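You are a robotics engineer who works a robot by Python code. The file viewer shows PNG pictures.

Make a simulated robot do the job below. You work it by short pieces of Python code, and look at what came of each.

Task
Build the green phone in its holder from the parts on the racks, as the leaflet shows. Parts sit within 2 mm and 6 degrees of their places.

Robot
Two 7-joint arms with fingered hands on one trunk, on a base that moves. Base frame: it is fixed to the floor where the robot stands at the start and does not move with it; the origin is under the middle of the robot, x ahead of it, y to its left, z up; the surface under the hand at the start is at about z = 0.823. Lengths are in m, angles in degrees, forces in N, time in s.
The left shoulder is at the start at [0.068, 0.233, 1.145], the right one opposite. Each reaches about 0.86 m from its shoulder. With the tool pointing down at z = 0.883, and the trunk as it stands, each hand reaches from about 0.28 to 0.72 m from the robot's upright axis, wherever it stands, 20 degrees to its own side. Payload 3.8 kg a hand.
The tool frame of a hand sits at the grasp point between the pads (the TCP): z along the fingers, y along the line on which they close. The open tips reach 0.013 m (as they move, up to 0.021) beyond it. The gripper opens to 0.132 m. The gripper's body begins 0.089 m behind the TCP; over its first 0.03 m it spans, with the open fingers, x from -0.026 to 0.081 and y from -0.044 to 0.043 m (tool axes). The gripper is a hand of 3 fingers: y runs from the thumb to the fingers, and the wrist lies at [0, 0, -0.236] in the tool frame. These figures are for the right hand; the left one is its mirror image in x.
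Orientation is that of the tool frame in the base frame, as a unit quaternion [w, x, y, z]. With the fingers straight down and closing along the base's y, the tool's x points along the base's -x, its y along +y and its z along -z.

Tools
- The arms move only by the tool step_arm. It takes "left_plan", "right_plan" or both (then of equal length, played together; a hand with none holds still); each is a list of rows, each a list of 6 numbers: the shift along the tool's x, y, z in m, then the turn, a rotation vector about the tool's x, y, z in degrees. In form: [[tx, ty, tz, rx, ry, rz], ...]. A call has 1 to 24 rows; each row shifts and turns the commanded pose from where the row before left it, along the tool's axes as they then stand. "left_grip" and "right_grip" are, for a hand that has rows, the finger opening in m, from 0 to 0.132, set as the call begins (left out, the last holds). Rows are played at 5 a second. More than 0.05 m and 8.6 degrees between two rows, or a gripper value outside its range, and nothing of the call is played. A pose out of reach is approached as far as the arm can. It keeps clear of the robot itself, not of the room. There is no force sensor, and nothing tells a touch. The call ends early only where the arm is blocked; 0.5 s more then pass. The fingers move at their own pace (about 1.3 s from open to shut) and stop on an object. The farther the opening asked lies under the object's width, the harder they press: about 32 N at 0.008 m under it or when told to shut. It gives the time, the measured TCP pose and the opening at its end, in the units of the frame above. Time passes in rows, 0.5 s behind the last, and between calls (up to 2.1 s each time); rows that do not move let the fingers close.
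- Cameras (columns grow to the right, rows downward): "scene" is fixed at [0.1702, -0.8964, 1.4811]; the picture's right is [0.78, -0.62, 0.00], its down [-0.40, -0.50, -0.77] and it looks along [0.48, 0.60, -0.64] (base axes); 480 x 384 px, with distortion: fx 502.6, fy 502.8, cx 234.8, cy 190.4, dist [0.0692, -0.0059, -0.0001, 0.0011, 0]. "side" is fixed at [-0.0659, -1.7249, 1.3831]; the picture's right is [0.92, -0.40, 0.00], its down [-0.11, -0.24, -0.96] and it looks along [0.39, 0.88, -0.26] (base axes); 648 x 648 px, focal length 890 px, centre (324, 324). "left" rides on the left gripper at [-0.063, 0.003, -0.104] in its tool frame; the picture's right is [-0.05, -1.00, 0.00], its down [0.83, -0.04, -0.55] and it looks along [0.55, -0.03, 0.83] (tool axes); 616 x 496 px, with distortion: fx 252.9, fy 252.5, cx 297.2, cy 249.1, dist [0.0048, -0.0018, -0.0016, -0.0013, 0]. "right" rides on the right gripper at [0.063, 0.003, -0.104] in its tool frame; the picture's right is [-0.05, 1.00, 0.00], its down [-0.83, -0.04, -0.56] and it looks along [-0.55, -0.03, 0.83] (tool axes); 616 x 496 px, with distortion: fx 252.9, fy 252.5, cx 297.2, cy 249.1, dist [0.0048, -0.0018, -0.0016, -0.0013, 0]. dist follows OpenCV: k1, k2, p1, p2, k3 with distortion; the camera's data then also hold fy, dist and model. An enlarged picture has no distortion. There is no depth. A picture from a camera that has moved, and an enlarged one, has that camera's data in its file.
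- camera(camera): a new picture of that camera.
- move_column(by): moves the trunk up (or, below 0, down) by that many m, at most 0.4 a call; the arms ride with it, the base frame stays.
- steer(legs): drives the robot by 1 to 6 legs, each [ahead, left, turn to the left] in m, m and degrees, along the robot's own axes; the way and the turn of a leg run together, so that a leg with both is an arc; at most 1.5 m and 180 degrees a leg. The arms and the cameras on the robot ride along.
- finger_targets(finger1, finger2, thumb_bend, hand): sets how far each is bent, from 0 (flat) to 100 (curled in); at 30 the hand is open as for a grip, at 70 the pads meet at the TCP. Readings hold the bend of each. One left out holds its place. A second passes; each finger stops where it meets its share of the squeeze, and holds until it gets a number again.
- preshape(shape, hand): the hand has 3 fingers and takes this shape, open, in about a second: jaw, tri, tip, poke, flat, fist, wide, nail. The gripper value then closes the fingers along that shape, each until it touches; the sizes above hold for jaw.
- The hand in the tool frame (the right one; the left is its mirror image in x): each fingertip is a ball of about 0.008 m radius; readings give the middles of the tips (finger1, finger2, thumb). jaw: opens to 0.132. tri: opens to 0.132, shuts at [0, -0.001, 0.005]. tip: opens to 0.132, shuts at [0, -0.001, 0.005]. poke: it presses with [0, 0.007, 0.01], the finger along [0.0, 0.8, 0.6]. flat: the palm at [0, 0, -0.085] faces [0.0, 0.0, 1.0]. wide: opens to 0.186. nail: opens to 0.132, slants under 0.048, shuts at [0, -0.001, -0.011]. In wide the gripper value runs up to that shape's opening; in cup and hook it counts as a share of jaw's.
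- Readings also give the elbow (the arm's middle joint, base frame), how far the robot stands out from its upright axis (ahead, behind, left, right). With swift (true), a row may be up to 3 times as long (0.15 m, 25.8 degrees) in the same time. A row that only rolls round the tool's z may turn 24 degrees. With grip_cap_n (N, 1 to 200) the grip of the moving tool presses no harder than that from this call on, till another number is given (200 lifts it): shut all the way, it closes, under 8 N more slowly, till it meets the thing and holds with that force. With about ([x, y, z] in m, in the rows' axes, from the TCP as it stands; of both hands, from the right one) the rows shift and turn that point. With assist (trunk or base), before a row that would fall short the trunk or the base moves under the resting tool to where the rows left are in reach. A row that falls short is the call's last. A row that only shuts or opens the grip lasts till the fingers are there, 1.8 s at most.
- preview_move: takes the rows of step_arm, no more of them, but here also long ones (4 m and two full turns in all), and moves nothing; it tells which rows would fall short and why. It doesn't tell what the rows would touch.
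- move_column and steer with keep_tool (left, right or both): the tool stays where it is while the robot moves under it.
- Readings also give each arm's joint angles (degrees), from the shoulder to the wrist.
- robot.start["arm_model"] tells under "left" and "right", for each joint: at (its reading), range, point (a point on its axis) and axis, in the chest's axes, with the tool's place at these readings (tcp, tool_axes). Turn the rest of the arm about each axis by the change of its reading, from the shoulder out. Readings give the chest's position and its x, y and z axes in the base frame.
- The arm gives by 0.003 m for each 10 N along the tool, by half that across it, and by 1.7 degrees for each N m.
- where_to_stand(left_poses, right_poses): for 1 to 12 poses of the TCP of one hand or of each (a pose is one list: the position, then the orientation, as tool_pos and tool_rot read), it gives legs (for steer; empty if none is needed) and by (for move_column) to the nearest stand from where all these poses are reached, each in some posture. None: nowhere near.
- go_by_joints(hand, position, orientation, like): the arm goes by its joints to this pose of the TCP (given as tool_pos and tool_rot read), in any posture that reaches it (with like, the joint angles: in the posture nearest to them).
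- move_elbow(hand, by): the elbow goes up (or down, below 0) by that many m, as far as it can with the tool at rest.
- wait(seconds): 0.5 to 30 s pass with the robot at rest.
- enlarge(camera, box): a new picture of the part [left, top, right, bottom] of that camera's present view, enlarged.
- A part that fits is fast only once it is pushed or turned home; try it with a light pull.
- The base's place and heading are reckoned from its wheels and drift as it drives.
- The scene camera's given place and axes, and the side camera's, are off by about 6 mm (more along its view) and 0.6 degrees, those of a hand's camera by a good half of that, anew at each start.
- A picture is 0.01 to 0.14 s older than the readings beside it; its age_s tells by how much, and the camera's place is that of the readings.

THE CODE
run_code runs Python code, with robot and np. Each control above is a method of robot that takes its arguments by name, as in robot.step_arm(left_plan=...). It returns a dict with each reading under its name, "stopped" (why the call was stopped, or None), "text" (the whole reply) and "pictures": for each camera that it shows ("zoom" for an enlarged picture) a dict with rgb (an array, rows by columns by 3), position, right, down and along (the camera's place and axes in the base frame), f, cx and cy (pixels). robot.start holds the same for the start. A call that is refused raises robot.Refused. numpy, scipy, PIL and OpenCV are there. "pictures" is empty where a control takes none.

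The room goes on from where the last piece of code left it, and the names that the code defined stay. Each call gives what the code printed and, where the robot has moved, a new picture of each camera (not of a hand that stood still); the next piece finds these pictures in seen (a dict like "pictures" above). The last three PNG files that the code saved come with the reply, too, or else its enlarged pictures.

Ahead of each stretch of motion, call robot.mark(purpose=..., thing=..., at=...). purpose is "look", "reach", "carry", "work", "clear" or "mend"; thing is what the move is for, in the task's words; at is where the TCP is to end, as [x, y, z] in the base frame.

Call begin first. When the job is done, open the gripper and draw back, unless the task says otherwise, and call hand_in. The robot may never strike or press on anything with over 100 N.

Request:
begin()

```text
The code runs in /workdir/runs/start0.
t: 0.0
left_tool_pos: [0.4402, -0.0232, 1.0364]
left_tool_rot: [0.0, -0.001, 1.0, 0.001]
left_width: 0.1322
left_shape: jaw
left_bend: [30.0, 30.0, 30.0]
left_fingertips: [[-0.0124, 0.0742, 0.0053], [0.0119, 0.0737, 0.0048], [-0.0003, -0.0745, 0.0045]]
left_joint angles: [125.7, 38.9, -76.5, 93.2, -70.6, 92.0, -7.6]
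left_elbow: [0.3698, 0.2685, 1.2543]
right_tool_pos: [0.3951, -0.4631, 1.1047]
right_tool_rot: [0.0, 0.0, 1.0, 0.0]
right_width: 0.1323
right_shape: jaw
right_bend: [30.0, 30.0, 30.0]
right_fingertips: [[0.012, 0.0742, 0.005], [-0.0116, 0.0738, 0.0054], [-0.0002, -0.0751, 0.0037]]
right_joint angles: [17.6, 118.0, 17.6, 94.0, -61.7, 100.6, 106.8]
right_elbow: [0.1089, -0.5224, 1.2713]
trunk travel left (down, up): [-0.425, 0.057]
robot x, y, heading: [0.0003, -0.001, 0.1]
stands out: [0.526, 0.28, 0.323, 0.594]
chest position: [0.023, 0.0002, 1.128]
chest axes: [[0.9395, 0.0, -0.3425], [0.0, 1.0, 0.0], [0.3425, 0.0, 0.9395]]
at 0 s; pictures: scene, right, left, side
```

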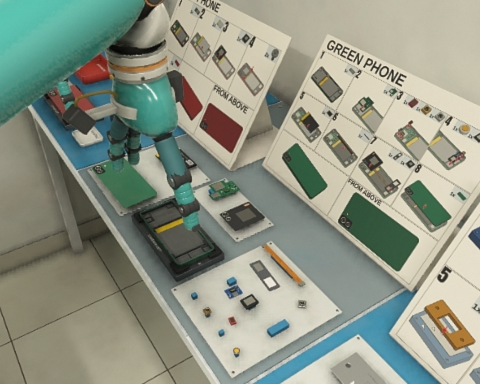

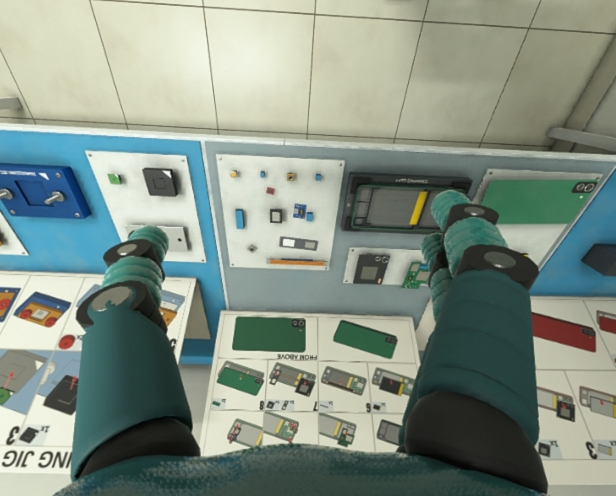

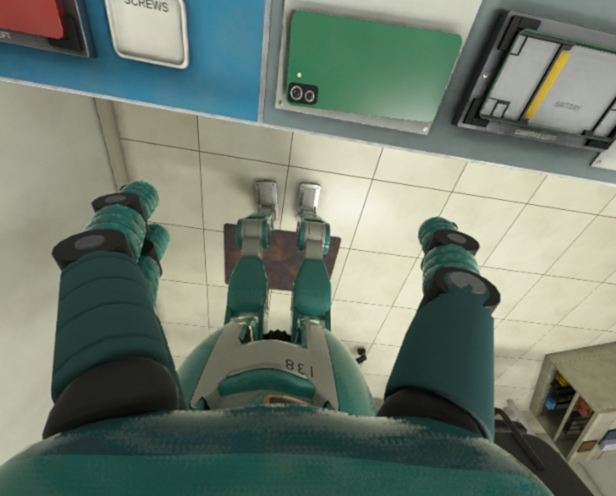

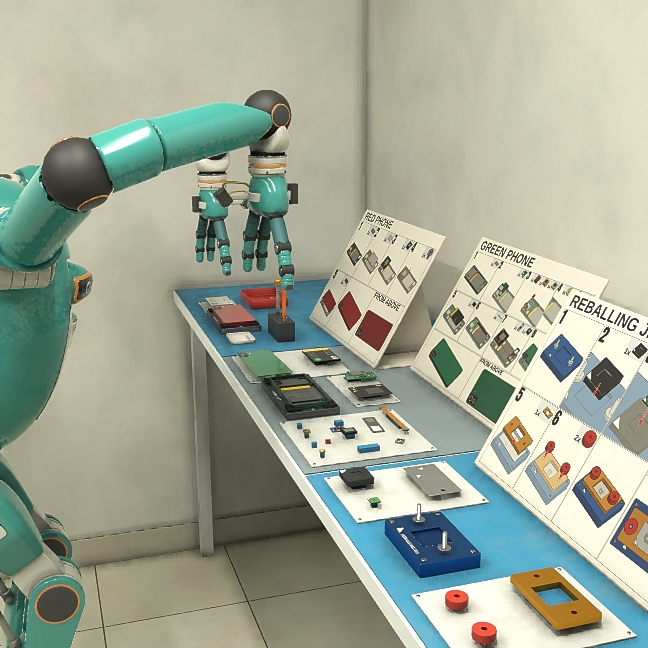

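```python
import os
from PIL import Image
print(os.getcwd())
for k,v in robot.start.items():
    if k not in('pictures','text'): print(k, v)
def save(p,name):
    Image.fromarray(p['rgb']).save(name)
def zoom(cam,box,name=None):
    r=robot.enlarge(camera=cam,box=box)
    p=r['pictures']['zoom']
    if name: save(p,name)
    return p
p=zoom('scene',[265,25,480,295],'z1.png'); print(p['rgb'].shape,{k:v for k,v in p.items() if k!='rgb'})
p=zoom('scene',[290,55,380,145],'z2.png')
p=zoom('scene',[380,85,470,175],'z3.png')
```

```text
/workdir/runs/start0
stopped None
t 0.0
left_tool_pos [0.4402, -0.0232, 1.0364]
left_tool_rot [0.0, -0.001, 1.0, 0.001]
left_width 0.1322
left_shape jaw
left_bend [30.0, 30.0, 30.0]
left_fingertips [[-0.0124, 0.0742, 0.0053], [0.0119, 0.0737, 0.0048], [-0.0003, -0.0745, 0.0045]]
left_joint angles [125.7, 38.9, -76.5, 93.2, -70.6, 92.0, -7.6]
left_elbow [0.3698, 0.2685, 1.2543]
right_tool_pos [0.3951, -0.4631, 1.1047]
right_tool_rot [0.0, 0.0, 1.0, 0.0]
right_width 0.1323
right_shape jaw
right_bend [30.0, 30.0, 30.0]
right_fingertips [[0.012, 0.0742, 0.005], [-0.0116, 0.0738, 0.0054], [-0.0002, -0.0751, 0.0037]]
right_joint angles [17.6, 118.0, 17.6, 94.0, -61.7, 100.6, 106.8]
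right_elbow [0.1089, -0.5224, 1.2713]
trunk travel left (down, up) [-0.425, 0.057]
robot x, y, heading [0.0003, -0.001, 0.1]
stands out [0.526, 0.28, 0.323, 0.594]
chest position [0.023, 0.0002, 1.128]
chest axes [[0.9395, 0.0, -0.3425], [0.0, 1.0, 0.0], [0.3425, 0.0, 0.9395]]
arm_model {'left': {'at': [125.68, 38.89, -76.53, 93.19, -70.55, 91.99, -7.63], 'range': [[-66.0, 170.0], [-23.0, 147.0], [-147.0, 147.0], [2.0, 144.0], [-164.0, 164.0], [-115.0, 115.0], [-172.0, 172.0]], 'point': [[0.02, 0.1739, 0.0], [0.0366, 0.2334, 0.0309], [0.1096, 0.252, 0.0915], [0.2845, 0.2666, 0.2364], [0.3179, 0.1764, 0.2626], [0.341, -0.024, 0.2786], [0.3598, -0.0241, 0.2269]], 'axis': [[0.0, -0.9553, -0.2955], [-0.5832, -0.2401, 0.776], [-0.7547, -0.1931, -0.627], [0.6372, 0.0118, -0.7706], [-0.1139, 0.9904, -0.079], [0.9309, 0.1342, 0.3397], [-0.3428, 0.0005, 0.9394]], 'slides': [False, False, False, False, False, False, False], 'tcp': [0.422, -0.0242, 0.0566], 'tool_axes': [[-0.9394, -0.0014, -0.3428], [-0.0011, 1.0, -0.001], [0.3428, -0.0005, -0.9394]]}, 'right': {'at': [17.59, 117.95, 17.62, 94.0, -61.7, 100.6, 106.83], 'range': [[-66.0, 170.0], [-23.0, 147.0], [-147.0, 147.0], [2.0, 144.0], [-164.0, 164.0], [-115.0, 115.0], [-172.0, 172.0]], 'point': [[0.02, -0.1739, 0.0], [0.0262, -0.2426, 0.0009], [0.0207, -0.3283, 0.0454], [0.0322, -0.5217, 0.165], [0.1104, -0.5203, 0.2269], [0.2765, -0.4628, 0.3272], [0.2953, -0.4628, 0.2755]], 'axis': [[0.0, -0.9553, 0.2955], [-0.9533, -0.0893, -0.2886], [-0.0564, -0.8859, 0.4604], [-0.5714, 0.4068, 0.7127], [0.8207, 0.2842, 0.4957], [-0.2716, 0.9573, -0.099], [0.3431, 0.0002, -0.9393]], 'slides': [False, False, False, False, False, False, False], 'tcp': [0.3575, -0.4627, 0.1052], 'tool_axes': [[-0.9393, 0.0005, -0.3431], [0.0004, 1.0, 0.0003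], [0.3431, 0.0002, -0.9393]]}}
(384, 480, 3) {'position': array([ 0.1702, -0.8964,  1.4811]), 'right': array([ 0.7836, -0.6212,  0.    ]), 'down': array([-0.3977, -0.5017, -0.7682]), 'along': array([ 0.4772,  0.602 , -0.6402]), 'f': 719.4, 'cx': 132.4, 'cy': 234.7, 'age_s': 0.045}
at 0 s; pictures: z1.png, z2.png, z3.png
```

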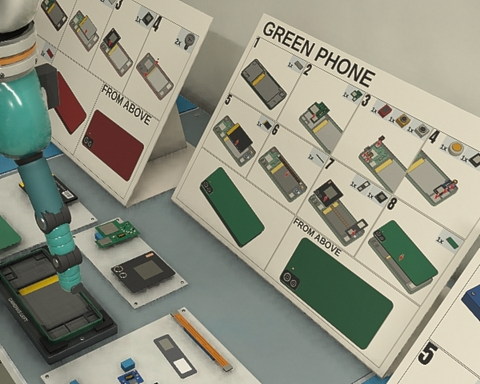

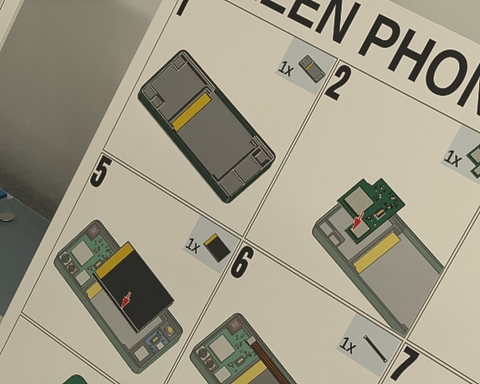

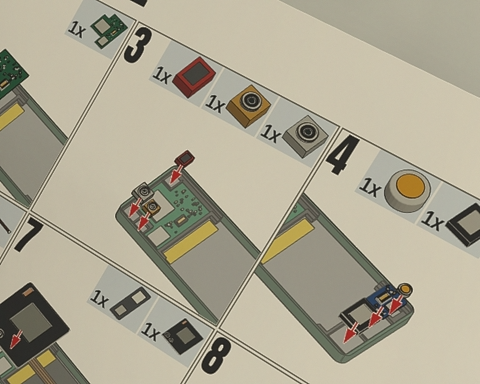

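```python
def zz(cam,box,name,scale=2):
    p=robot.enlarge(camera=cam,box=box)['pictures']['zoom']
    im=Image.fromarray(p['rgb']); im=im.resize((im.width*scale,im.height*scale),Image.LANCZOS); im.save(name)
    return p
zz('scene',[335,75,415,139],'z1.png')
zz('scene',[385,95,465,159],'z2.png')
zz('scene',[415,110,480,175],'z3.png')
```

```text
at 0 s; pictures: z1.png, z2.png, z3.png
```

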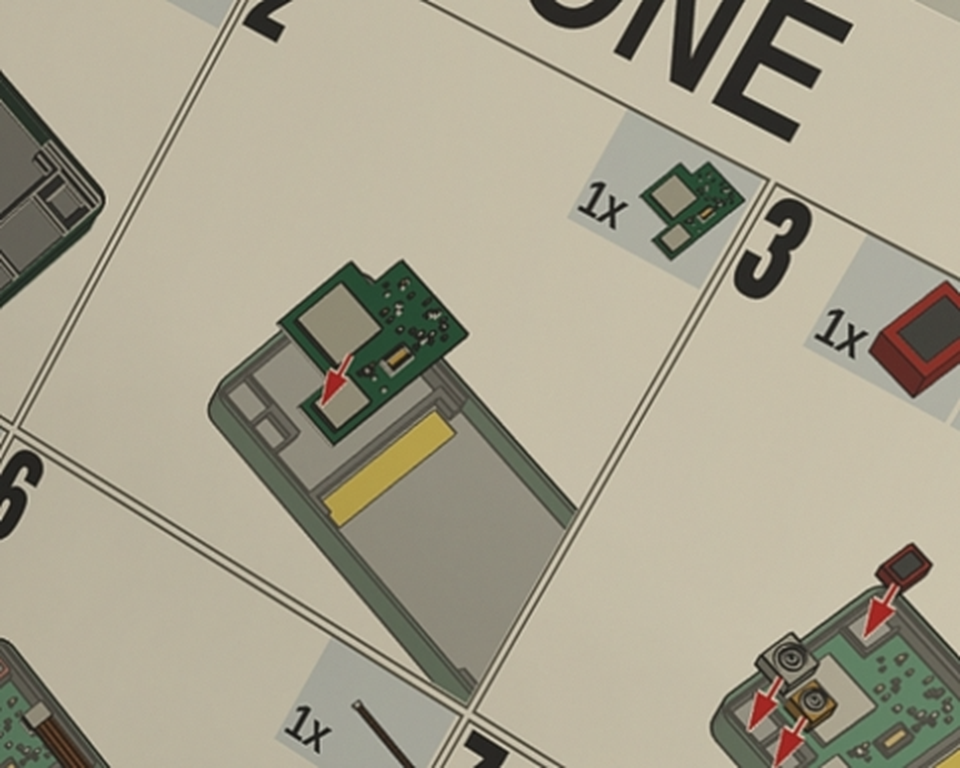

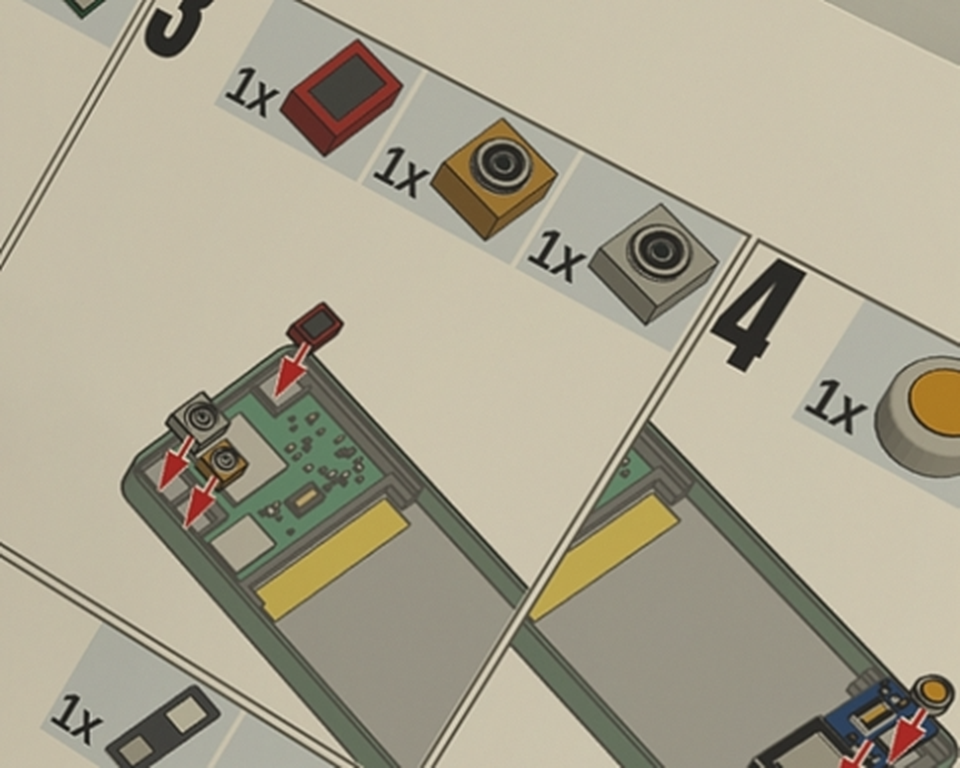

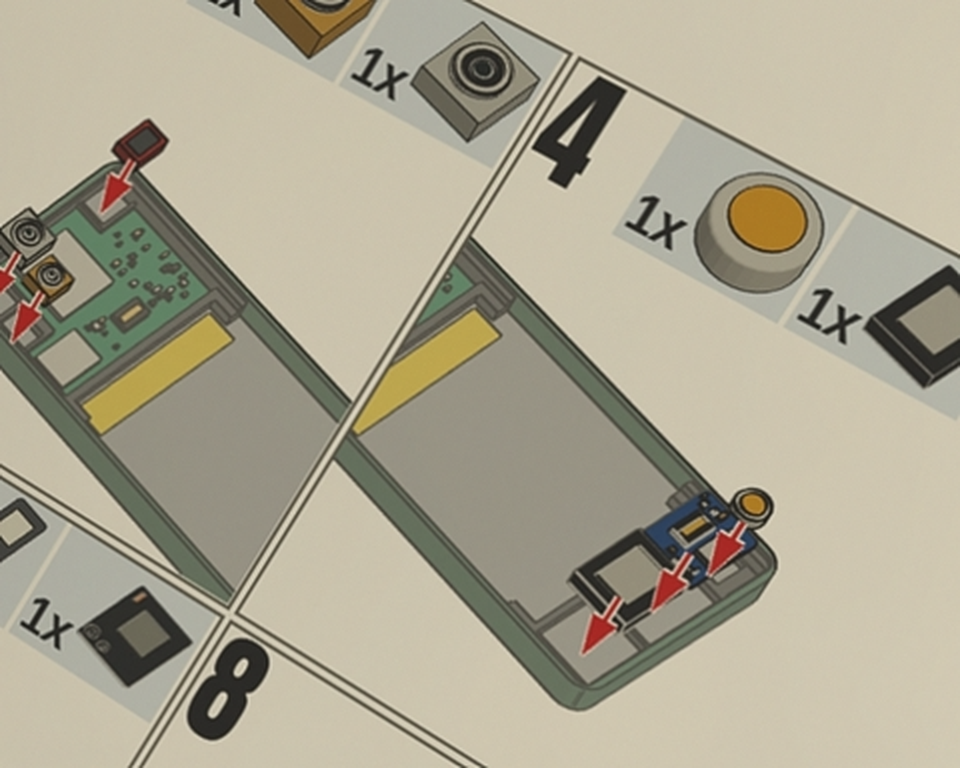

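```python
zz('scene',[290,100,370,164],'z1.png')
zz('scene',[345,135,425,199],'z2.png')
zz('scene',[390,165,470,229],'z3.png')
```

```text
at 0 s; pictures: z1.png, z2.png, z3.png
```

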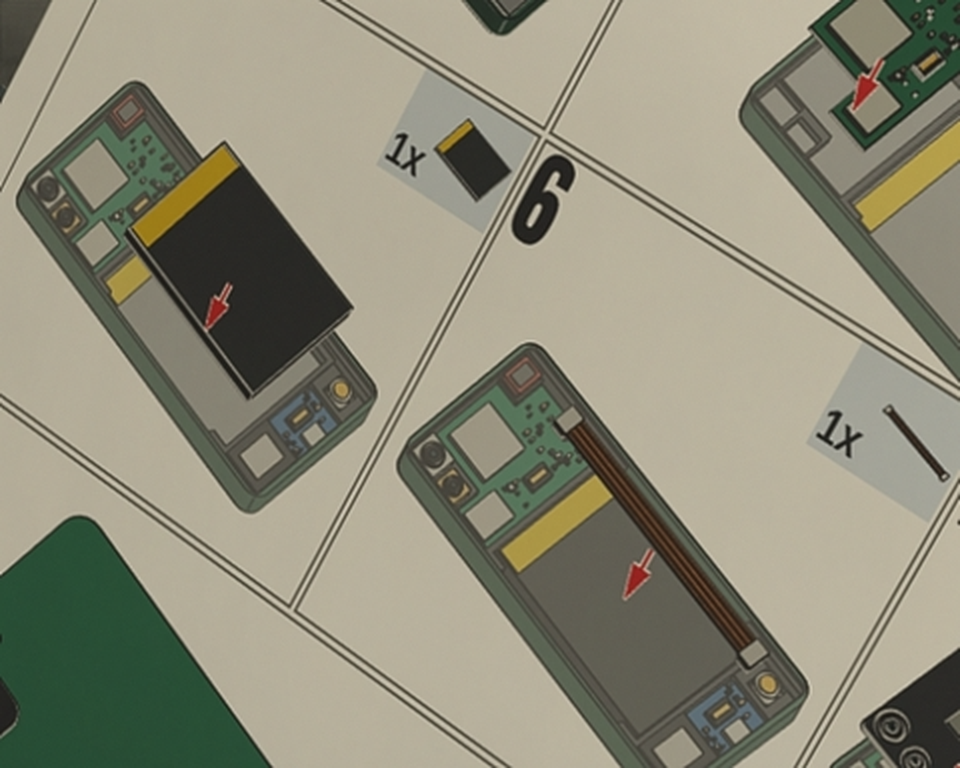

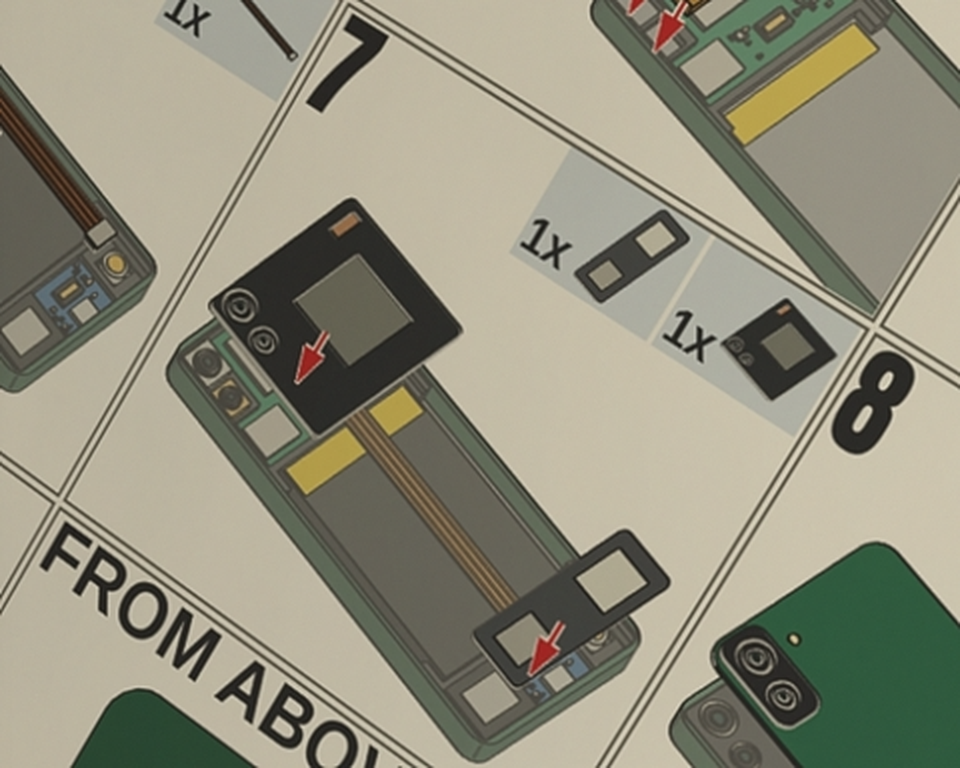

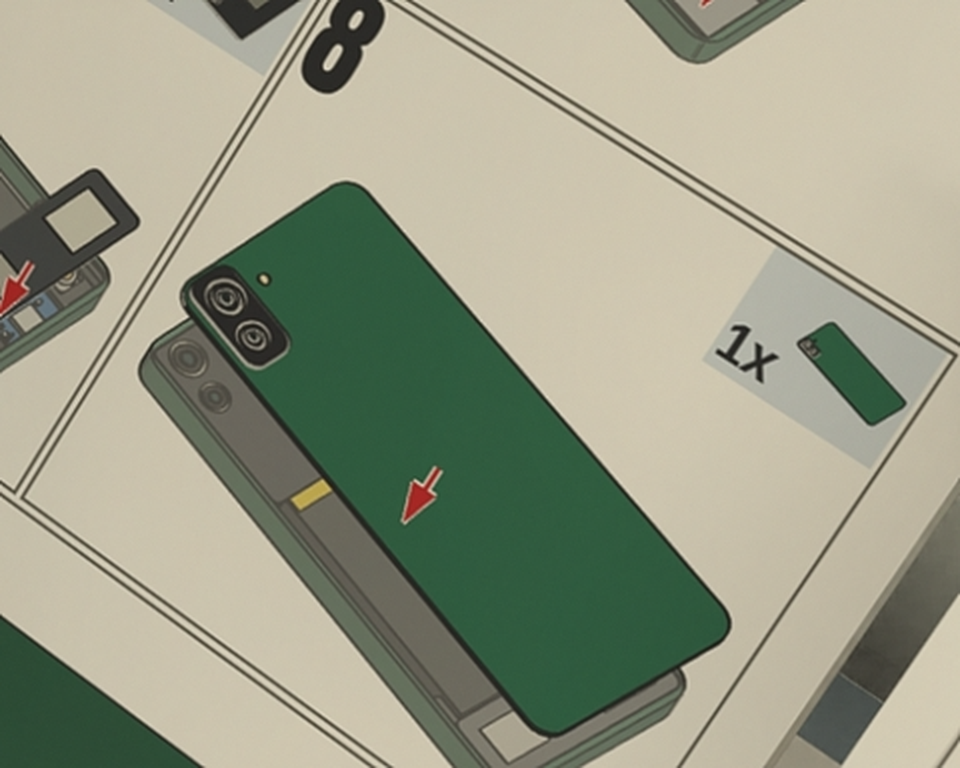

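```python
zz('scene',[175,240,335,380],'z1.png')
zz('scene',[125,190,235,290],'z2.png')
zz('scene',[190,165,280,245],'z3.png')
```

```text
at 0 s; pictures: z1.png, z2.png, z3.png
```

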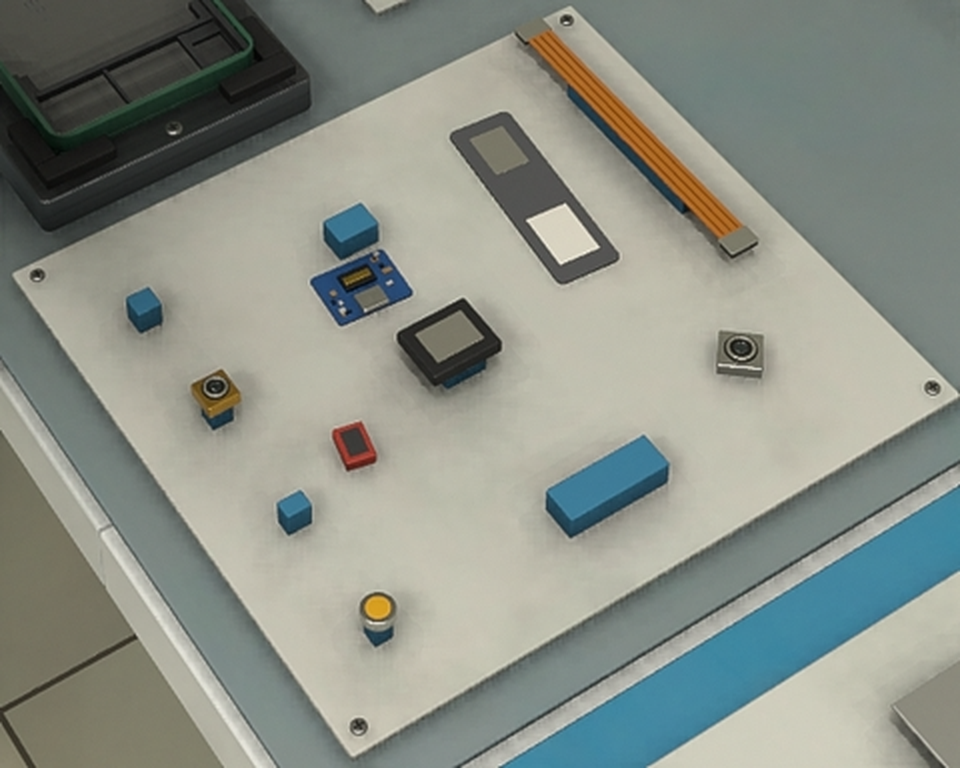

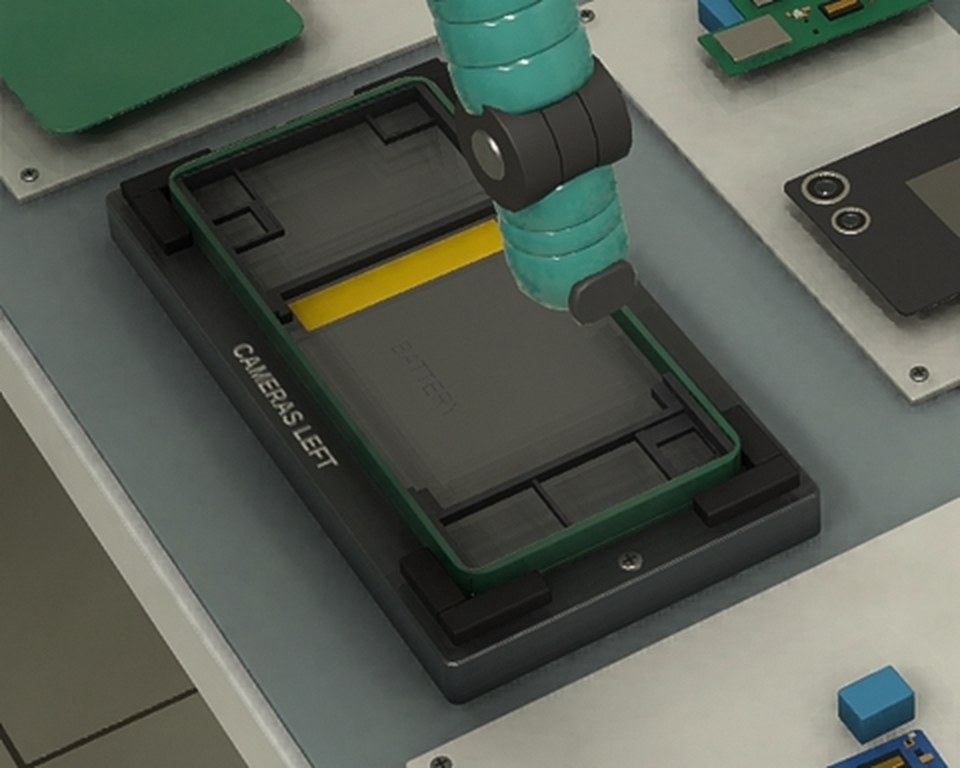

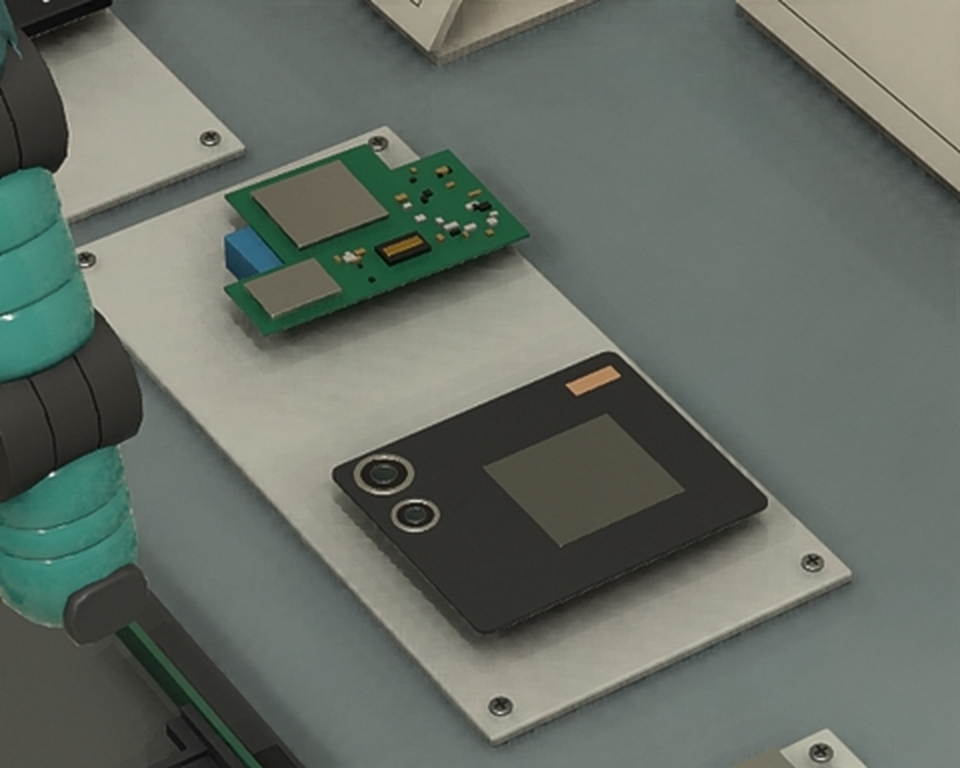

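```python
zz('right',[210,150,350,280],'z1.png')
zz('right',[335,155,480,295],'z2.png')
zz('right',[200,310,430,470],'z3.png')
```

```text
at 0 s; pictures: z1.png, z2.png, z3.png
```

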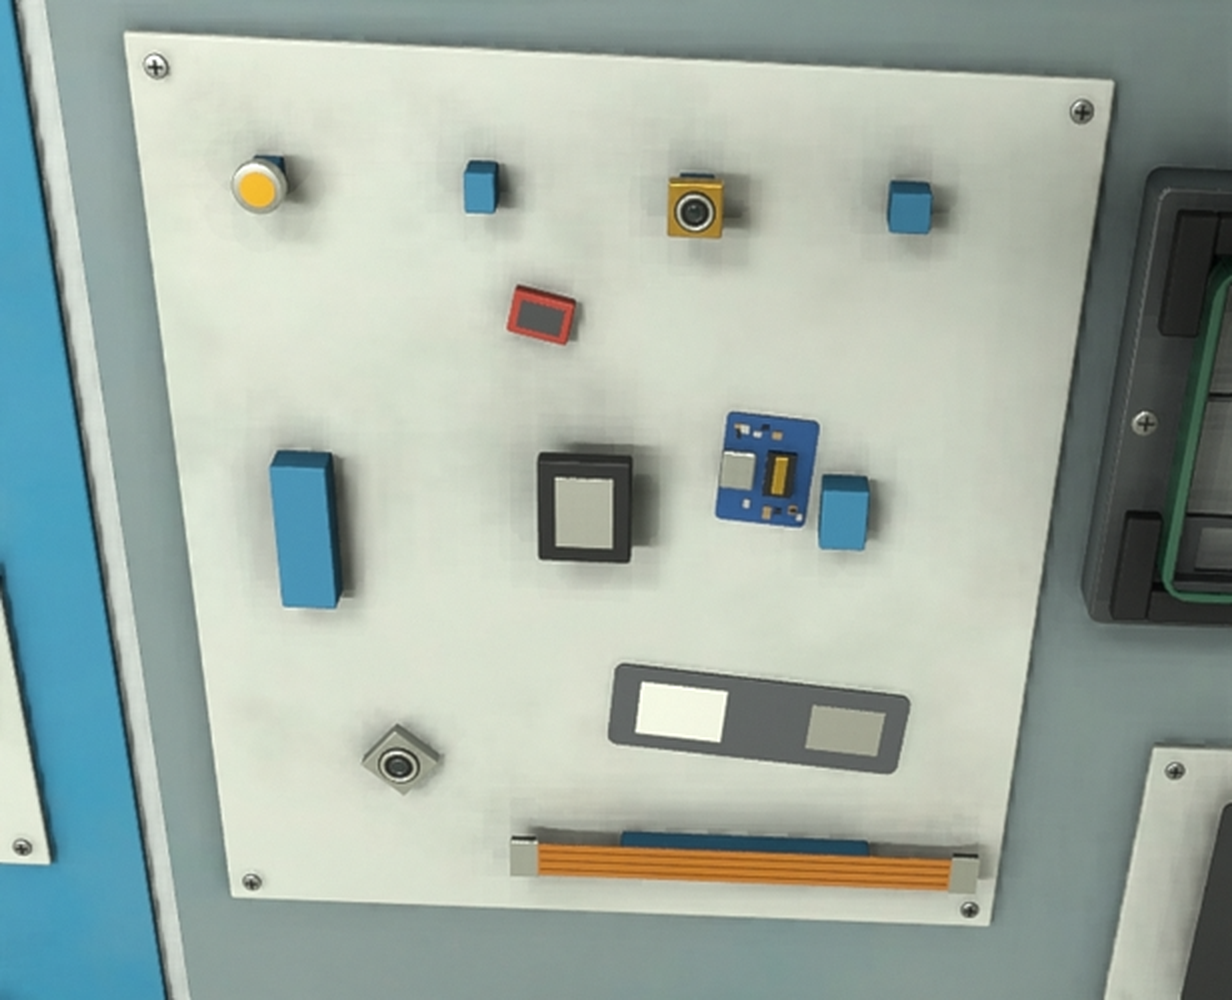

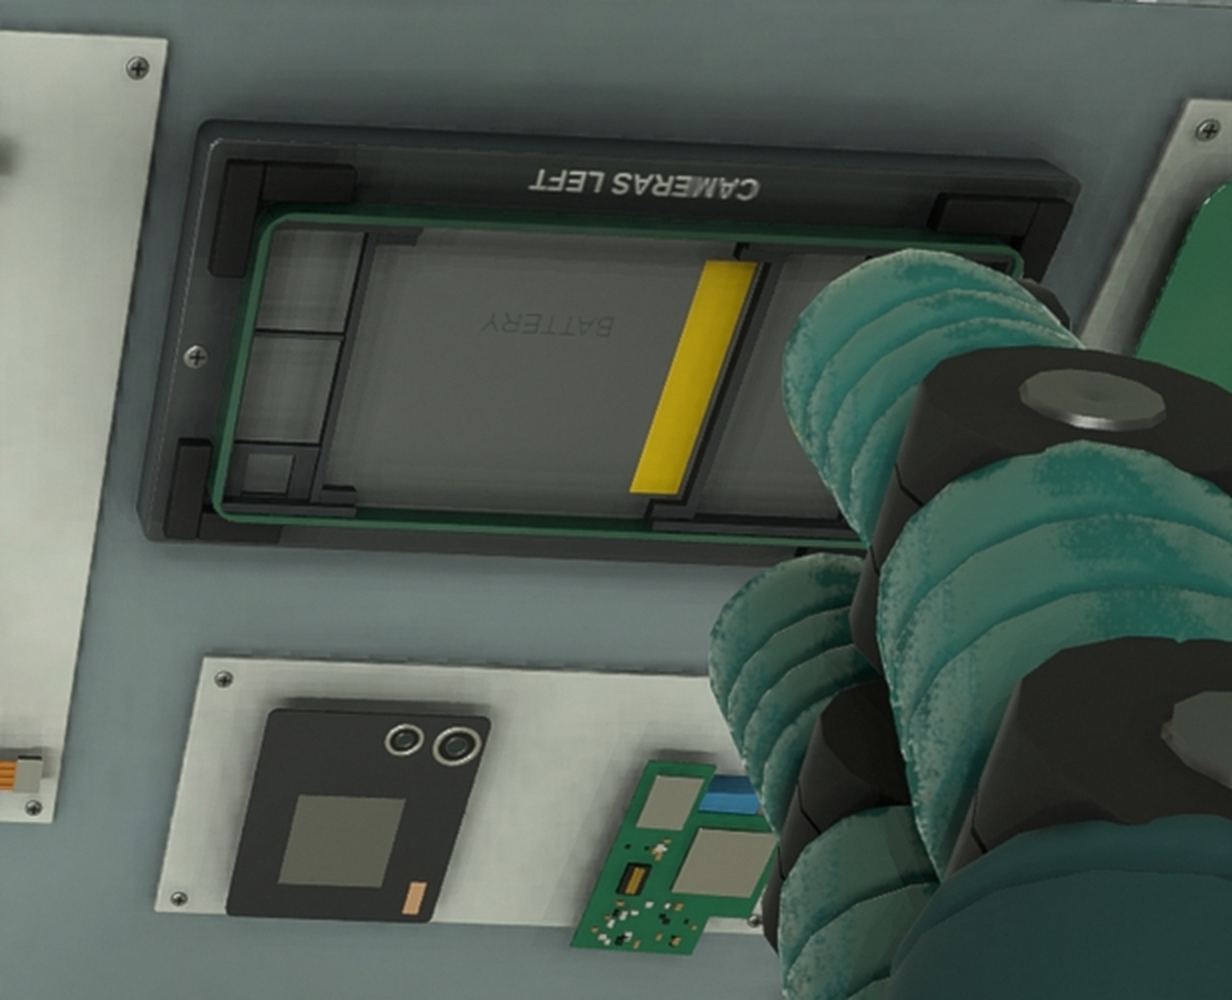

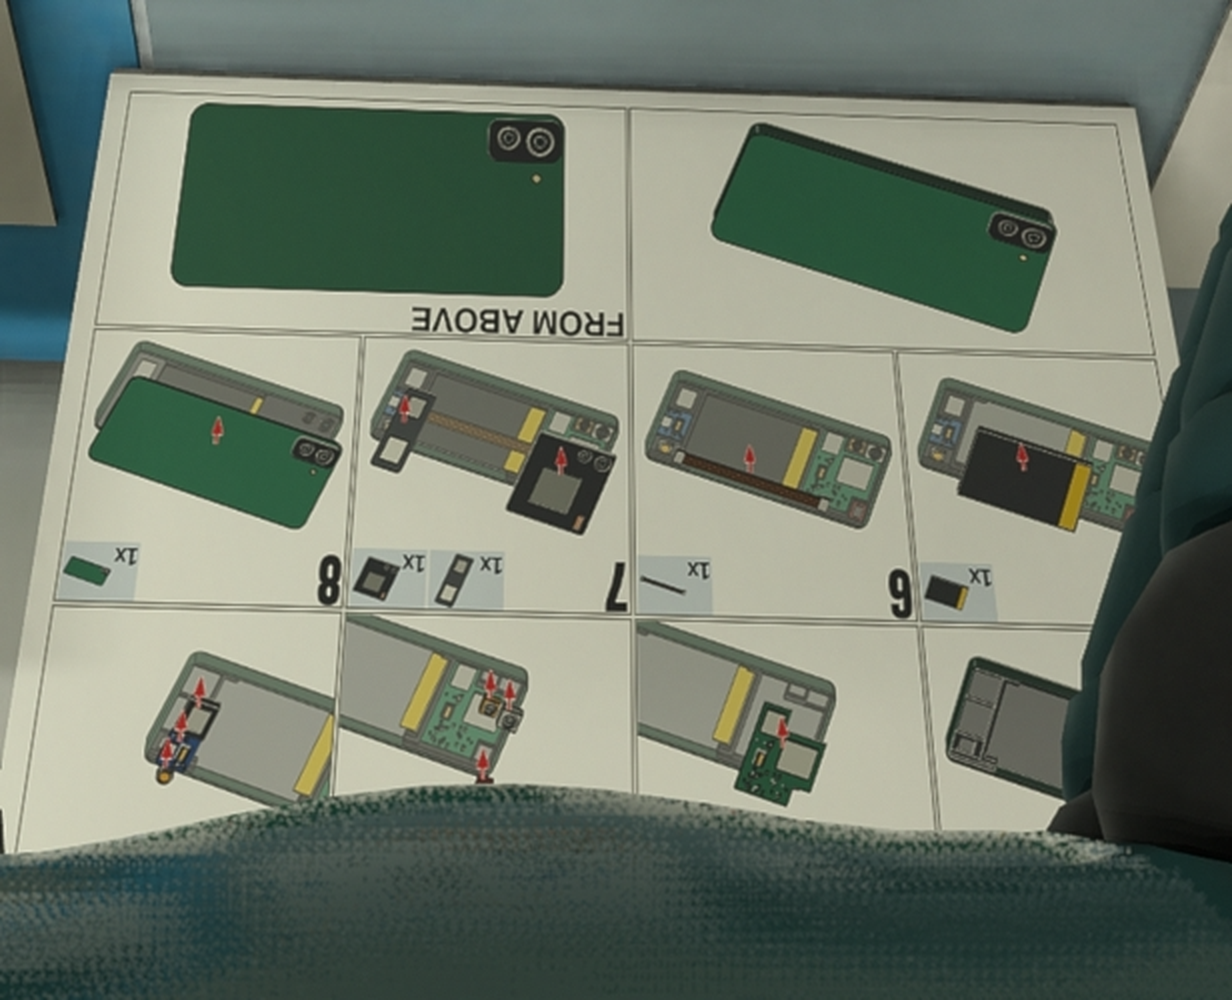

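```python
zz('side',[225,335,445,475],'z1.png')
zz('side',[490,240,620,370],'z2.png')
zz('left',[260,0,616,170],'z3.png')
```

```text
at 0 s; pictures: z1.png, z2.png, z3.png
```

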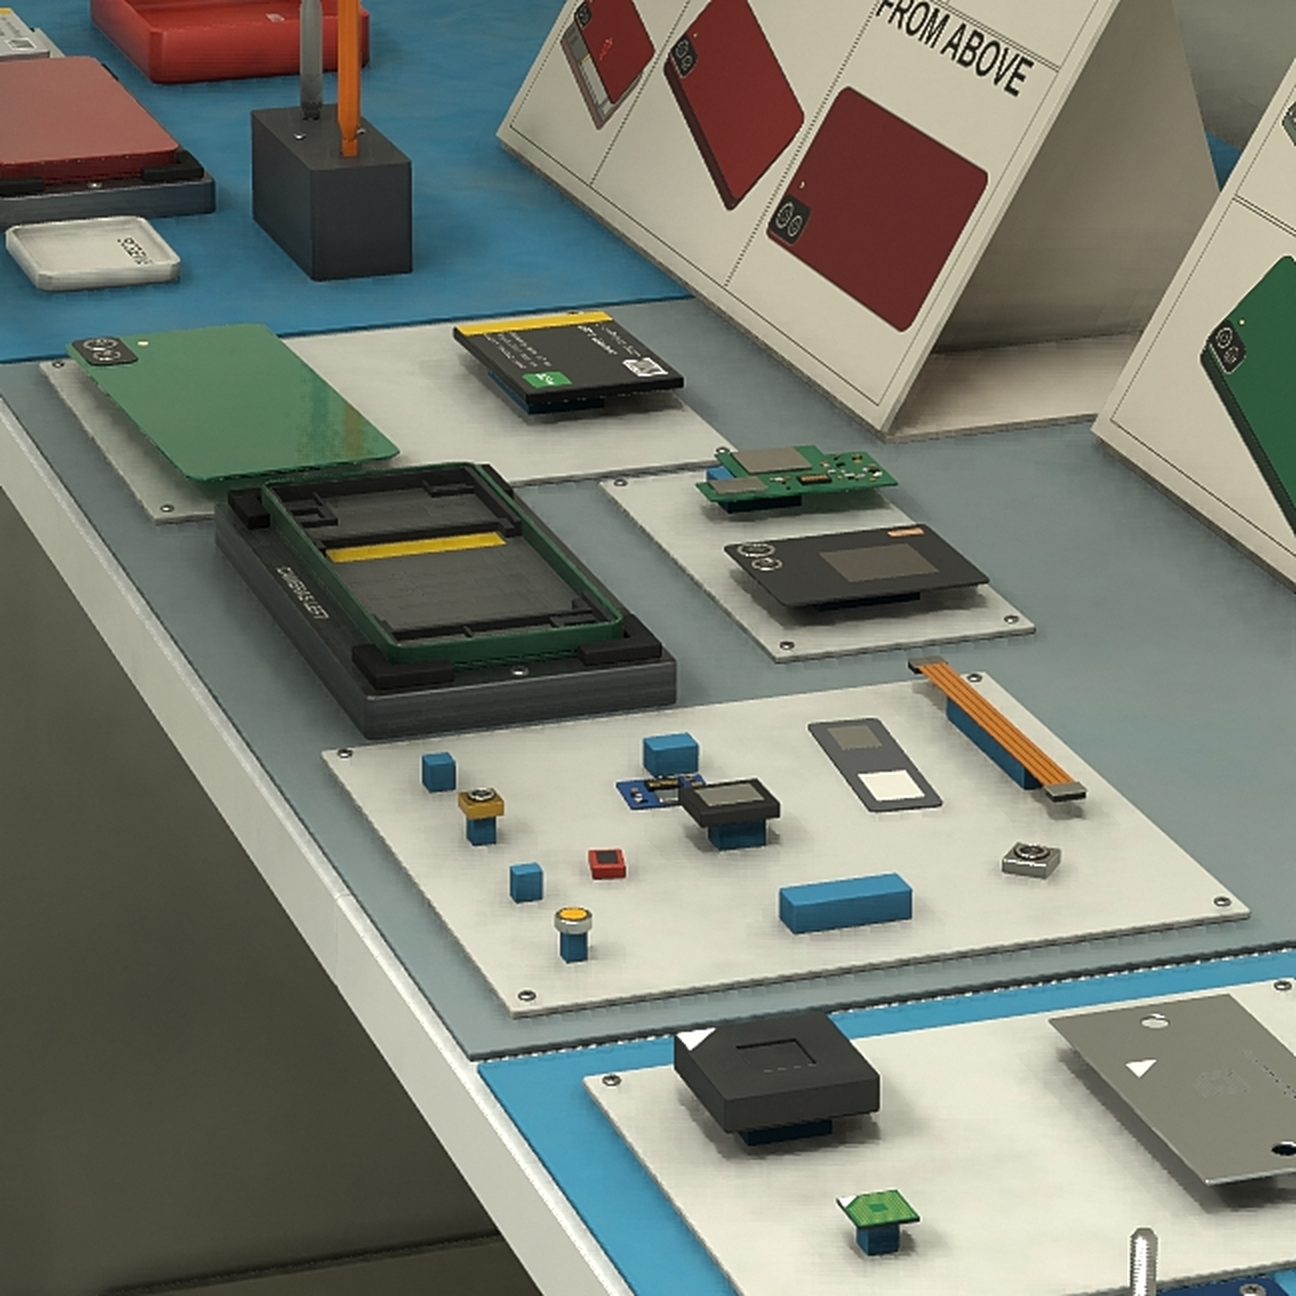

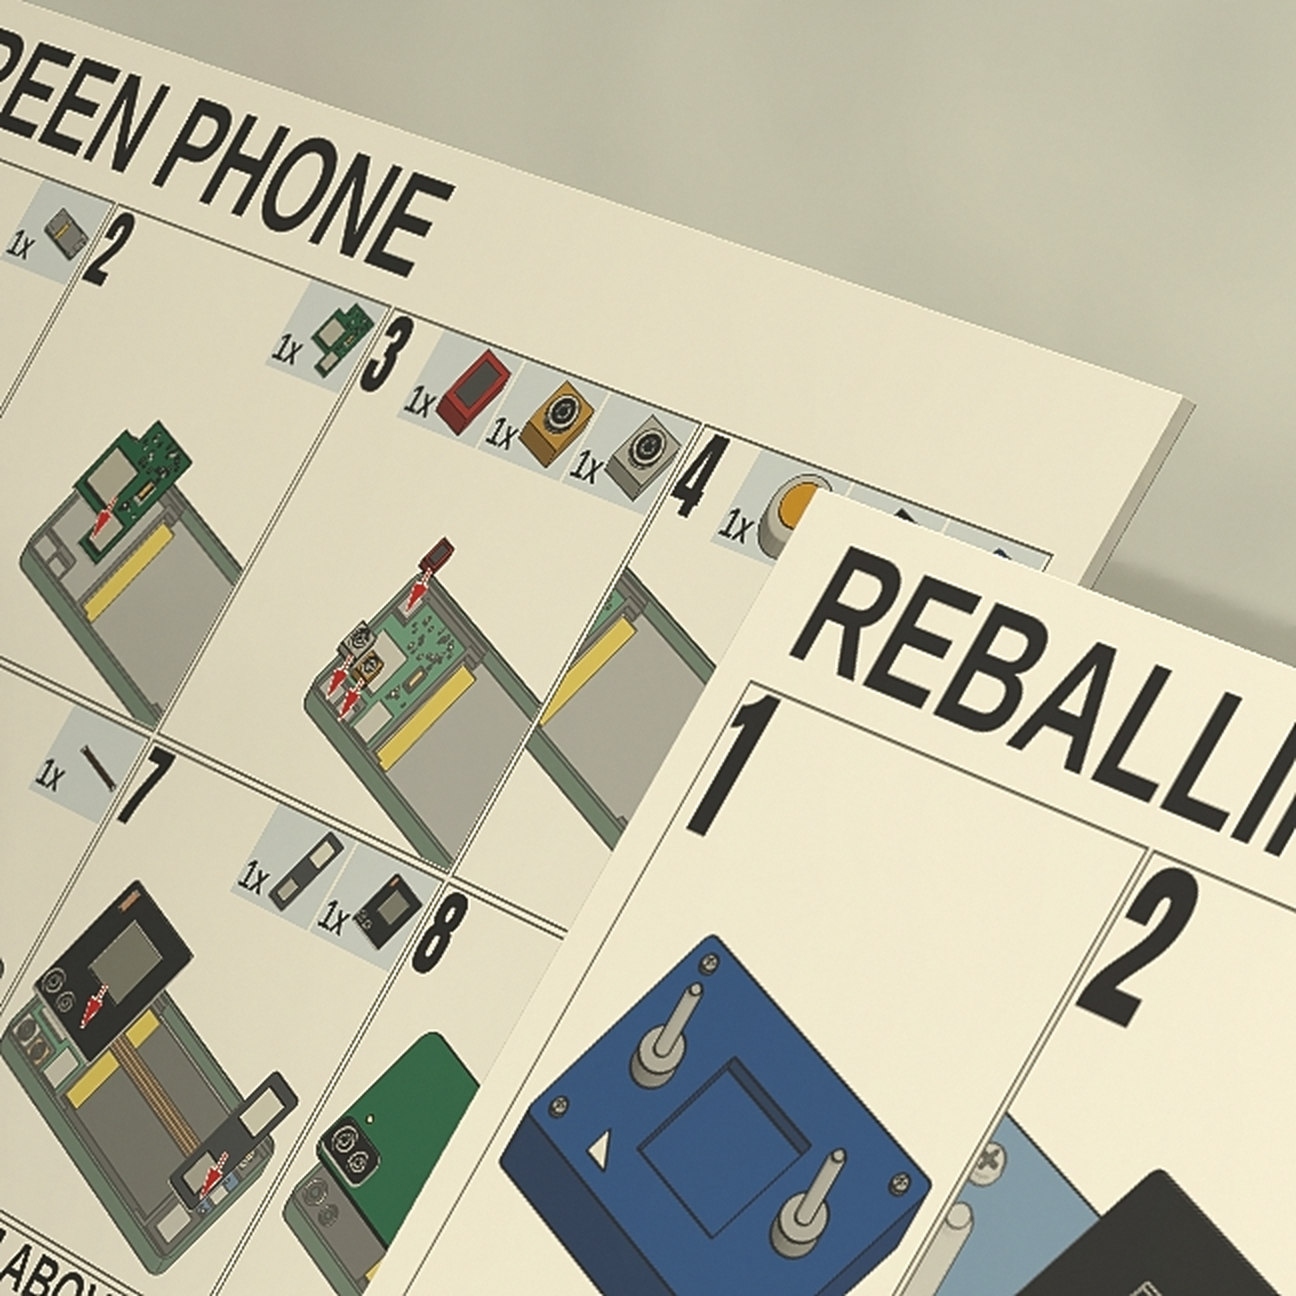

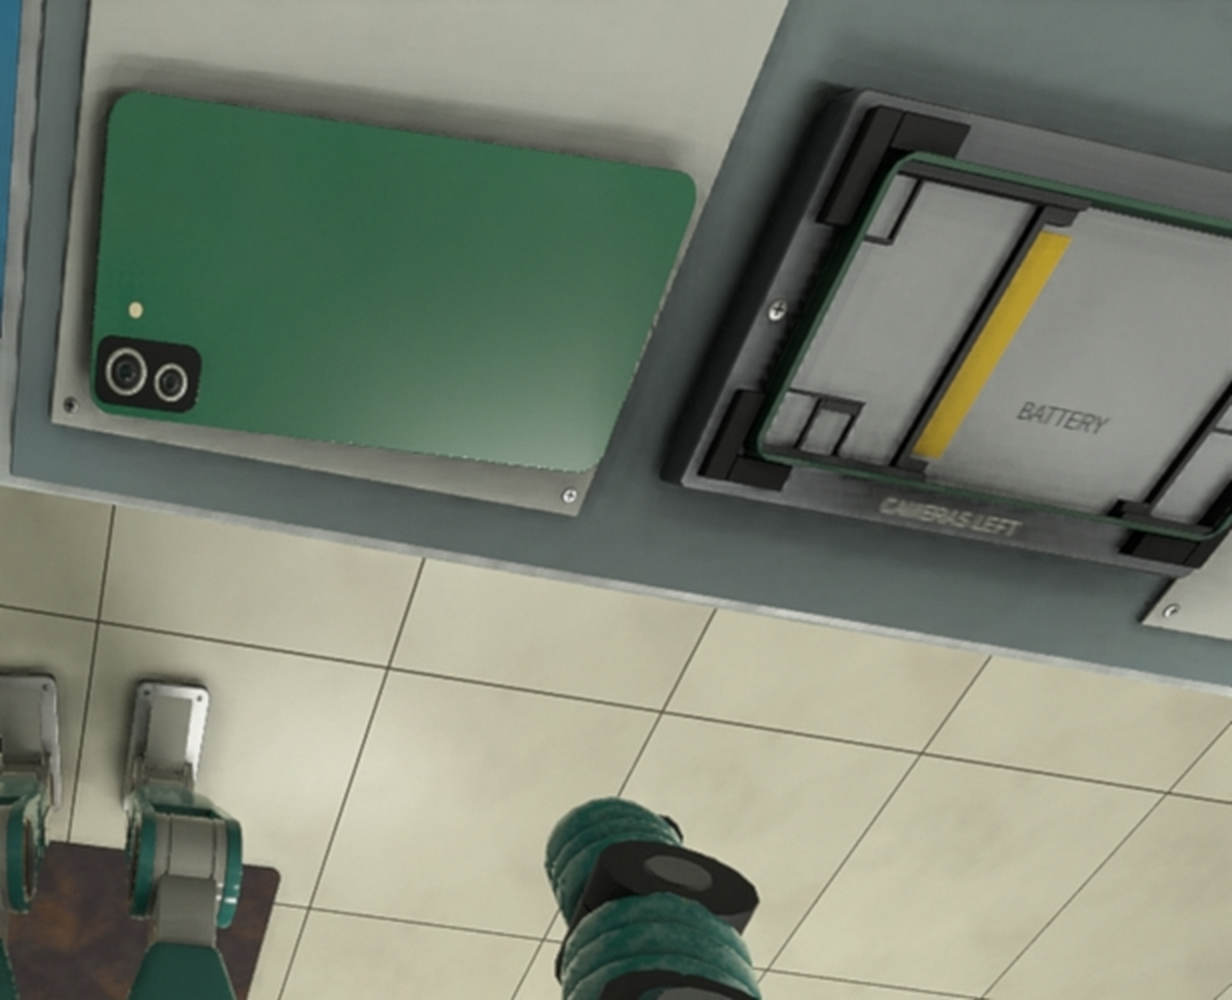

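```python
tk = r'''
import numpy as np, cv2, pickle
from PIL import Image, ImageDraw
from scipy.spatial.transform import Rotation as Rot
SIZE={'scene':(480,384),'side':(648,648),'left':(616,496),'right':(616,496)}
INTR={'scene':(502.6,502.8,234.8,190.4,[0.0692,-0.0059,-0.0001,0.0011,0]),
      'side':(890,890,324,324,[0,0,0,0,0]),
      'left':(252.9,252.5,297.2,249.1,[0.0048,-0.0018,-0.0016,-0.0013,0]),
      'right':(252.9,252.5,297.2,249.1,[0.0048,-0.0018,-0.0016,-0.0013,0])}
def q2R(q): return Rot.from_quat([q[1],q[2],q[3],q[0]]).as_matrix()
def R2q(R):
    q=Rot.from_matrix(R).as_quat(); return [q[3],q[0],q[1],q[2]]
def ortho_R(p):
    M=np.array([p['right'],p['down'],p['along']],float).T
    u,s,vt=np.linalg.svd(M); return u@vt
def pose(p,corr):
    R=ortho_R(p); t=np.array(p['position'],float)
    return R@Rot.from_rotvec(corr[3:6]).as_matrix(), t+R@corr[:3]
'''
open('tk.py','w').write(tk); exec(tk)
CORR={c:np.zeros(6) for c in SIZE}
def cpose(p): return pose(p,CORR[p['cam']])
def proj(p,X):
    R,t=cpose(p); Y=(np.asarray(X,float)-t)@R
    return np.stack([p['f']*Y[...,0]/Y[...,2]+p['cx'],p['f']*Y[...,1]/Y[...,2]+p['cy']],-1)
def ray(p,uv):
    R,t=cpose(p); uv=np.asarray(uv,float)
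    d=np.stack([(uv[...,0]-p['cx'])/p['f'],(uv[...,1]-p['cy'])/p['f'],np.ones(uv.shape[:-1])],-1)@R.T
    return t,d/np.linalg.norm(d,axis=-1,keepdims=True)
def onz(p,uv,z):
    t,d=ray(p,uv); return t+d*((z-t[2])/d[...,2])[...,None]
def snap(cam):
    p=dict(robot.camera(camera=cam)['pictures'][cam]); p['cam']=cam; return p
def enl(cam,box):
    p=dict(robot.enlarge(camera=cam,box=[int(b) for b in box])['pictures']['zoom']); p['cam']=cam; return p
def rawproj(p,X):
    R,t=cpose(p); Y=(np.asarray(X,float).reshape(-1,3)-t)@R
    fx,fy,cx,cy,d=INTR[p['cam']]
    uv,_=cv2.projectPoints(Y,np.zeros(3),np.zeros(3),np.array([[fx,0,cx],[0,fy,cy],[0,0,1.]]),np.array(d,float))
    return uv.reshape(-1,2)
cur={c:snap(c) for c in SIZE}
for c in cur: print(c,{k:v for k,v in cur[c].items() if k!='rgb'})
for box in ([0,0,80,64],[200,160,280,224],[200,160,281,225],[200,160,240,192]):
    p=enl('scene',box); print(box,p['f'],p['cx'],p['cy'])
for box in ([200,160,303,243],[200,160,354,284]):
    p=enl('right',box); print(box,p['f'],p['cx'],p['cy'])
for box in ([200,160,308,268],[324,324,432,432]):
    p=enl('side',box); print(box,p['f'],p['cx'],p['cy'])
save(cur['scene'],'z1.png')
```

```text
scene {'position': array([ 0.1702, -0.8964,  1.4811]), 'right': array([ 0.7836, -0.6212,  0.    ]), 'down': array([-0.3977, -0.5017, -0.7682]), 'along': array([ 0.4772,  0.602 , -0.6402]), 'f': 502.6, 'cx': 234.8, 'cy': 190.4, 'fy': 502.8, 'dist': array([ 0.0692, -0.0059, -0.0001,  0.0011,  0.    ]), 'model': 'radial', 'age_s': 0.045, 'cam': 'scene'}
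side {'position': array([-0.0659, -1.7249,  1.3831]), 'right': array([ 0.9153, -0.4028,  0.    ]), 'down': array([-0.1059, -0.2407, -0.9648]), 'along': array([ 0.3887,  0.8831, -0.263 ]), 'f': 890.2, 'cx': 324.0, 'cy': 324.0, 'age_s': 0.047, 'cam': 'side'}
left {'position': array([ 0.5027, -0.0195,  1.1407]), 'right': array([ 0.0533, -0.9986,  0.0013]), 'down': array([-0.8315, -0.0437,  0.5538]), 'along': array([-0.5529, -0.0305, -0.8327]), 'f': 252.9, 'cx': 297.2, 'cy': 249.1, 'fy': 252.5, 'dist': array([ 0.0048, -0.0018, -0.0016, -0.0013,  0.    ]), 'model': 'radial', 'age_s': 0.048, 'cam': 'left'}
right {'position': array([ 0.332 , -0.4593,  1.2086]), 'right': array([5.150e-02, 9.986e-01, 3.000e-04]), 'down': array([ 0.831 , -0.043 ,  0.5545]), 'along': array([ 0.5537, -0.0283, -0.8322]), 'f': 252.9, 'cx': 297.2, 'cy': 249.1, 'fy': 252.5, 'dist': array([ 0.0048, -0.0018, -0.0016, -0.0013,  0.    ]), 'model': 'radial', 'age_s': 0.024, 'cam': 'right'}
[0, 0, 80, 64] 3045.9 1402.2 1136.2
[200, 160, 280, 224] 3017.4 208.8 182.2
[200, 160, 281, 225] 2973.8 206.4 179.4
[200, 160, 240, 192] 6034.8 417.7 364.4
[200, 160, 303, 243] 1514.6 581.0 535.1
[200, 160, 354, 284] 1012.5 388.4 358.4
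[200, 160, 308, 268] 5341.1 744.0 984.0
[324, 324, 432, 432] 5341.1 0.0 0.0
at 0 s; pictures: z1.png
```

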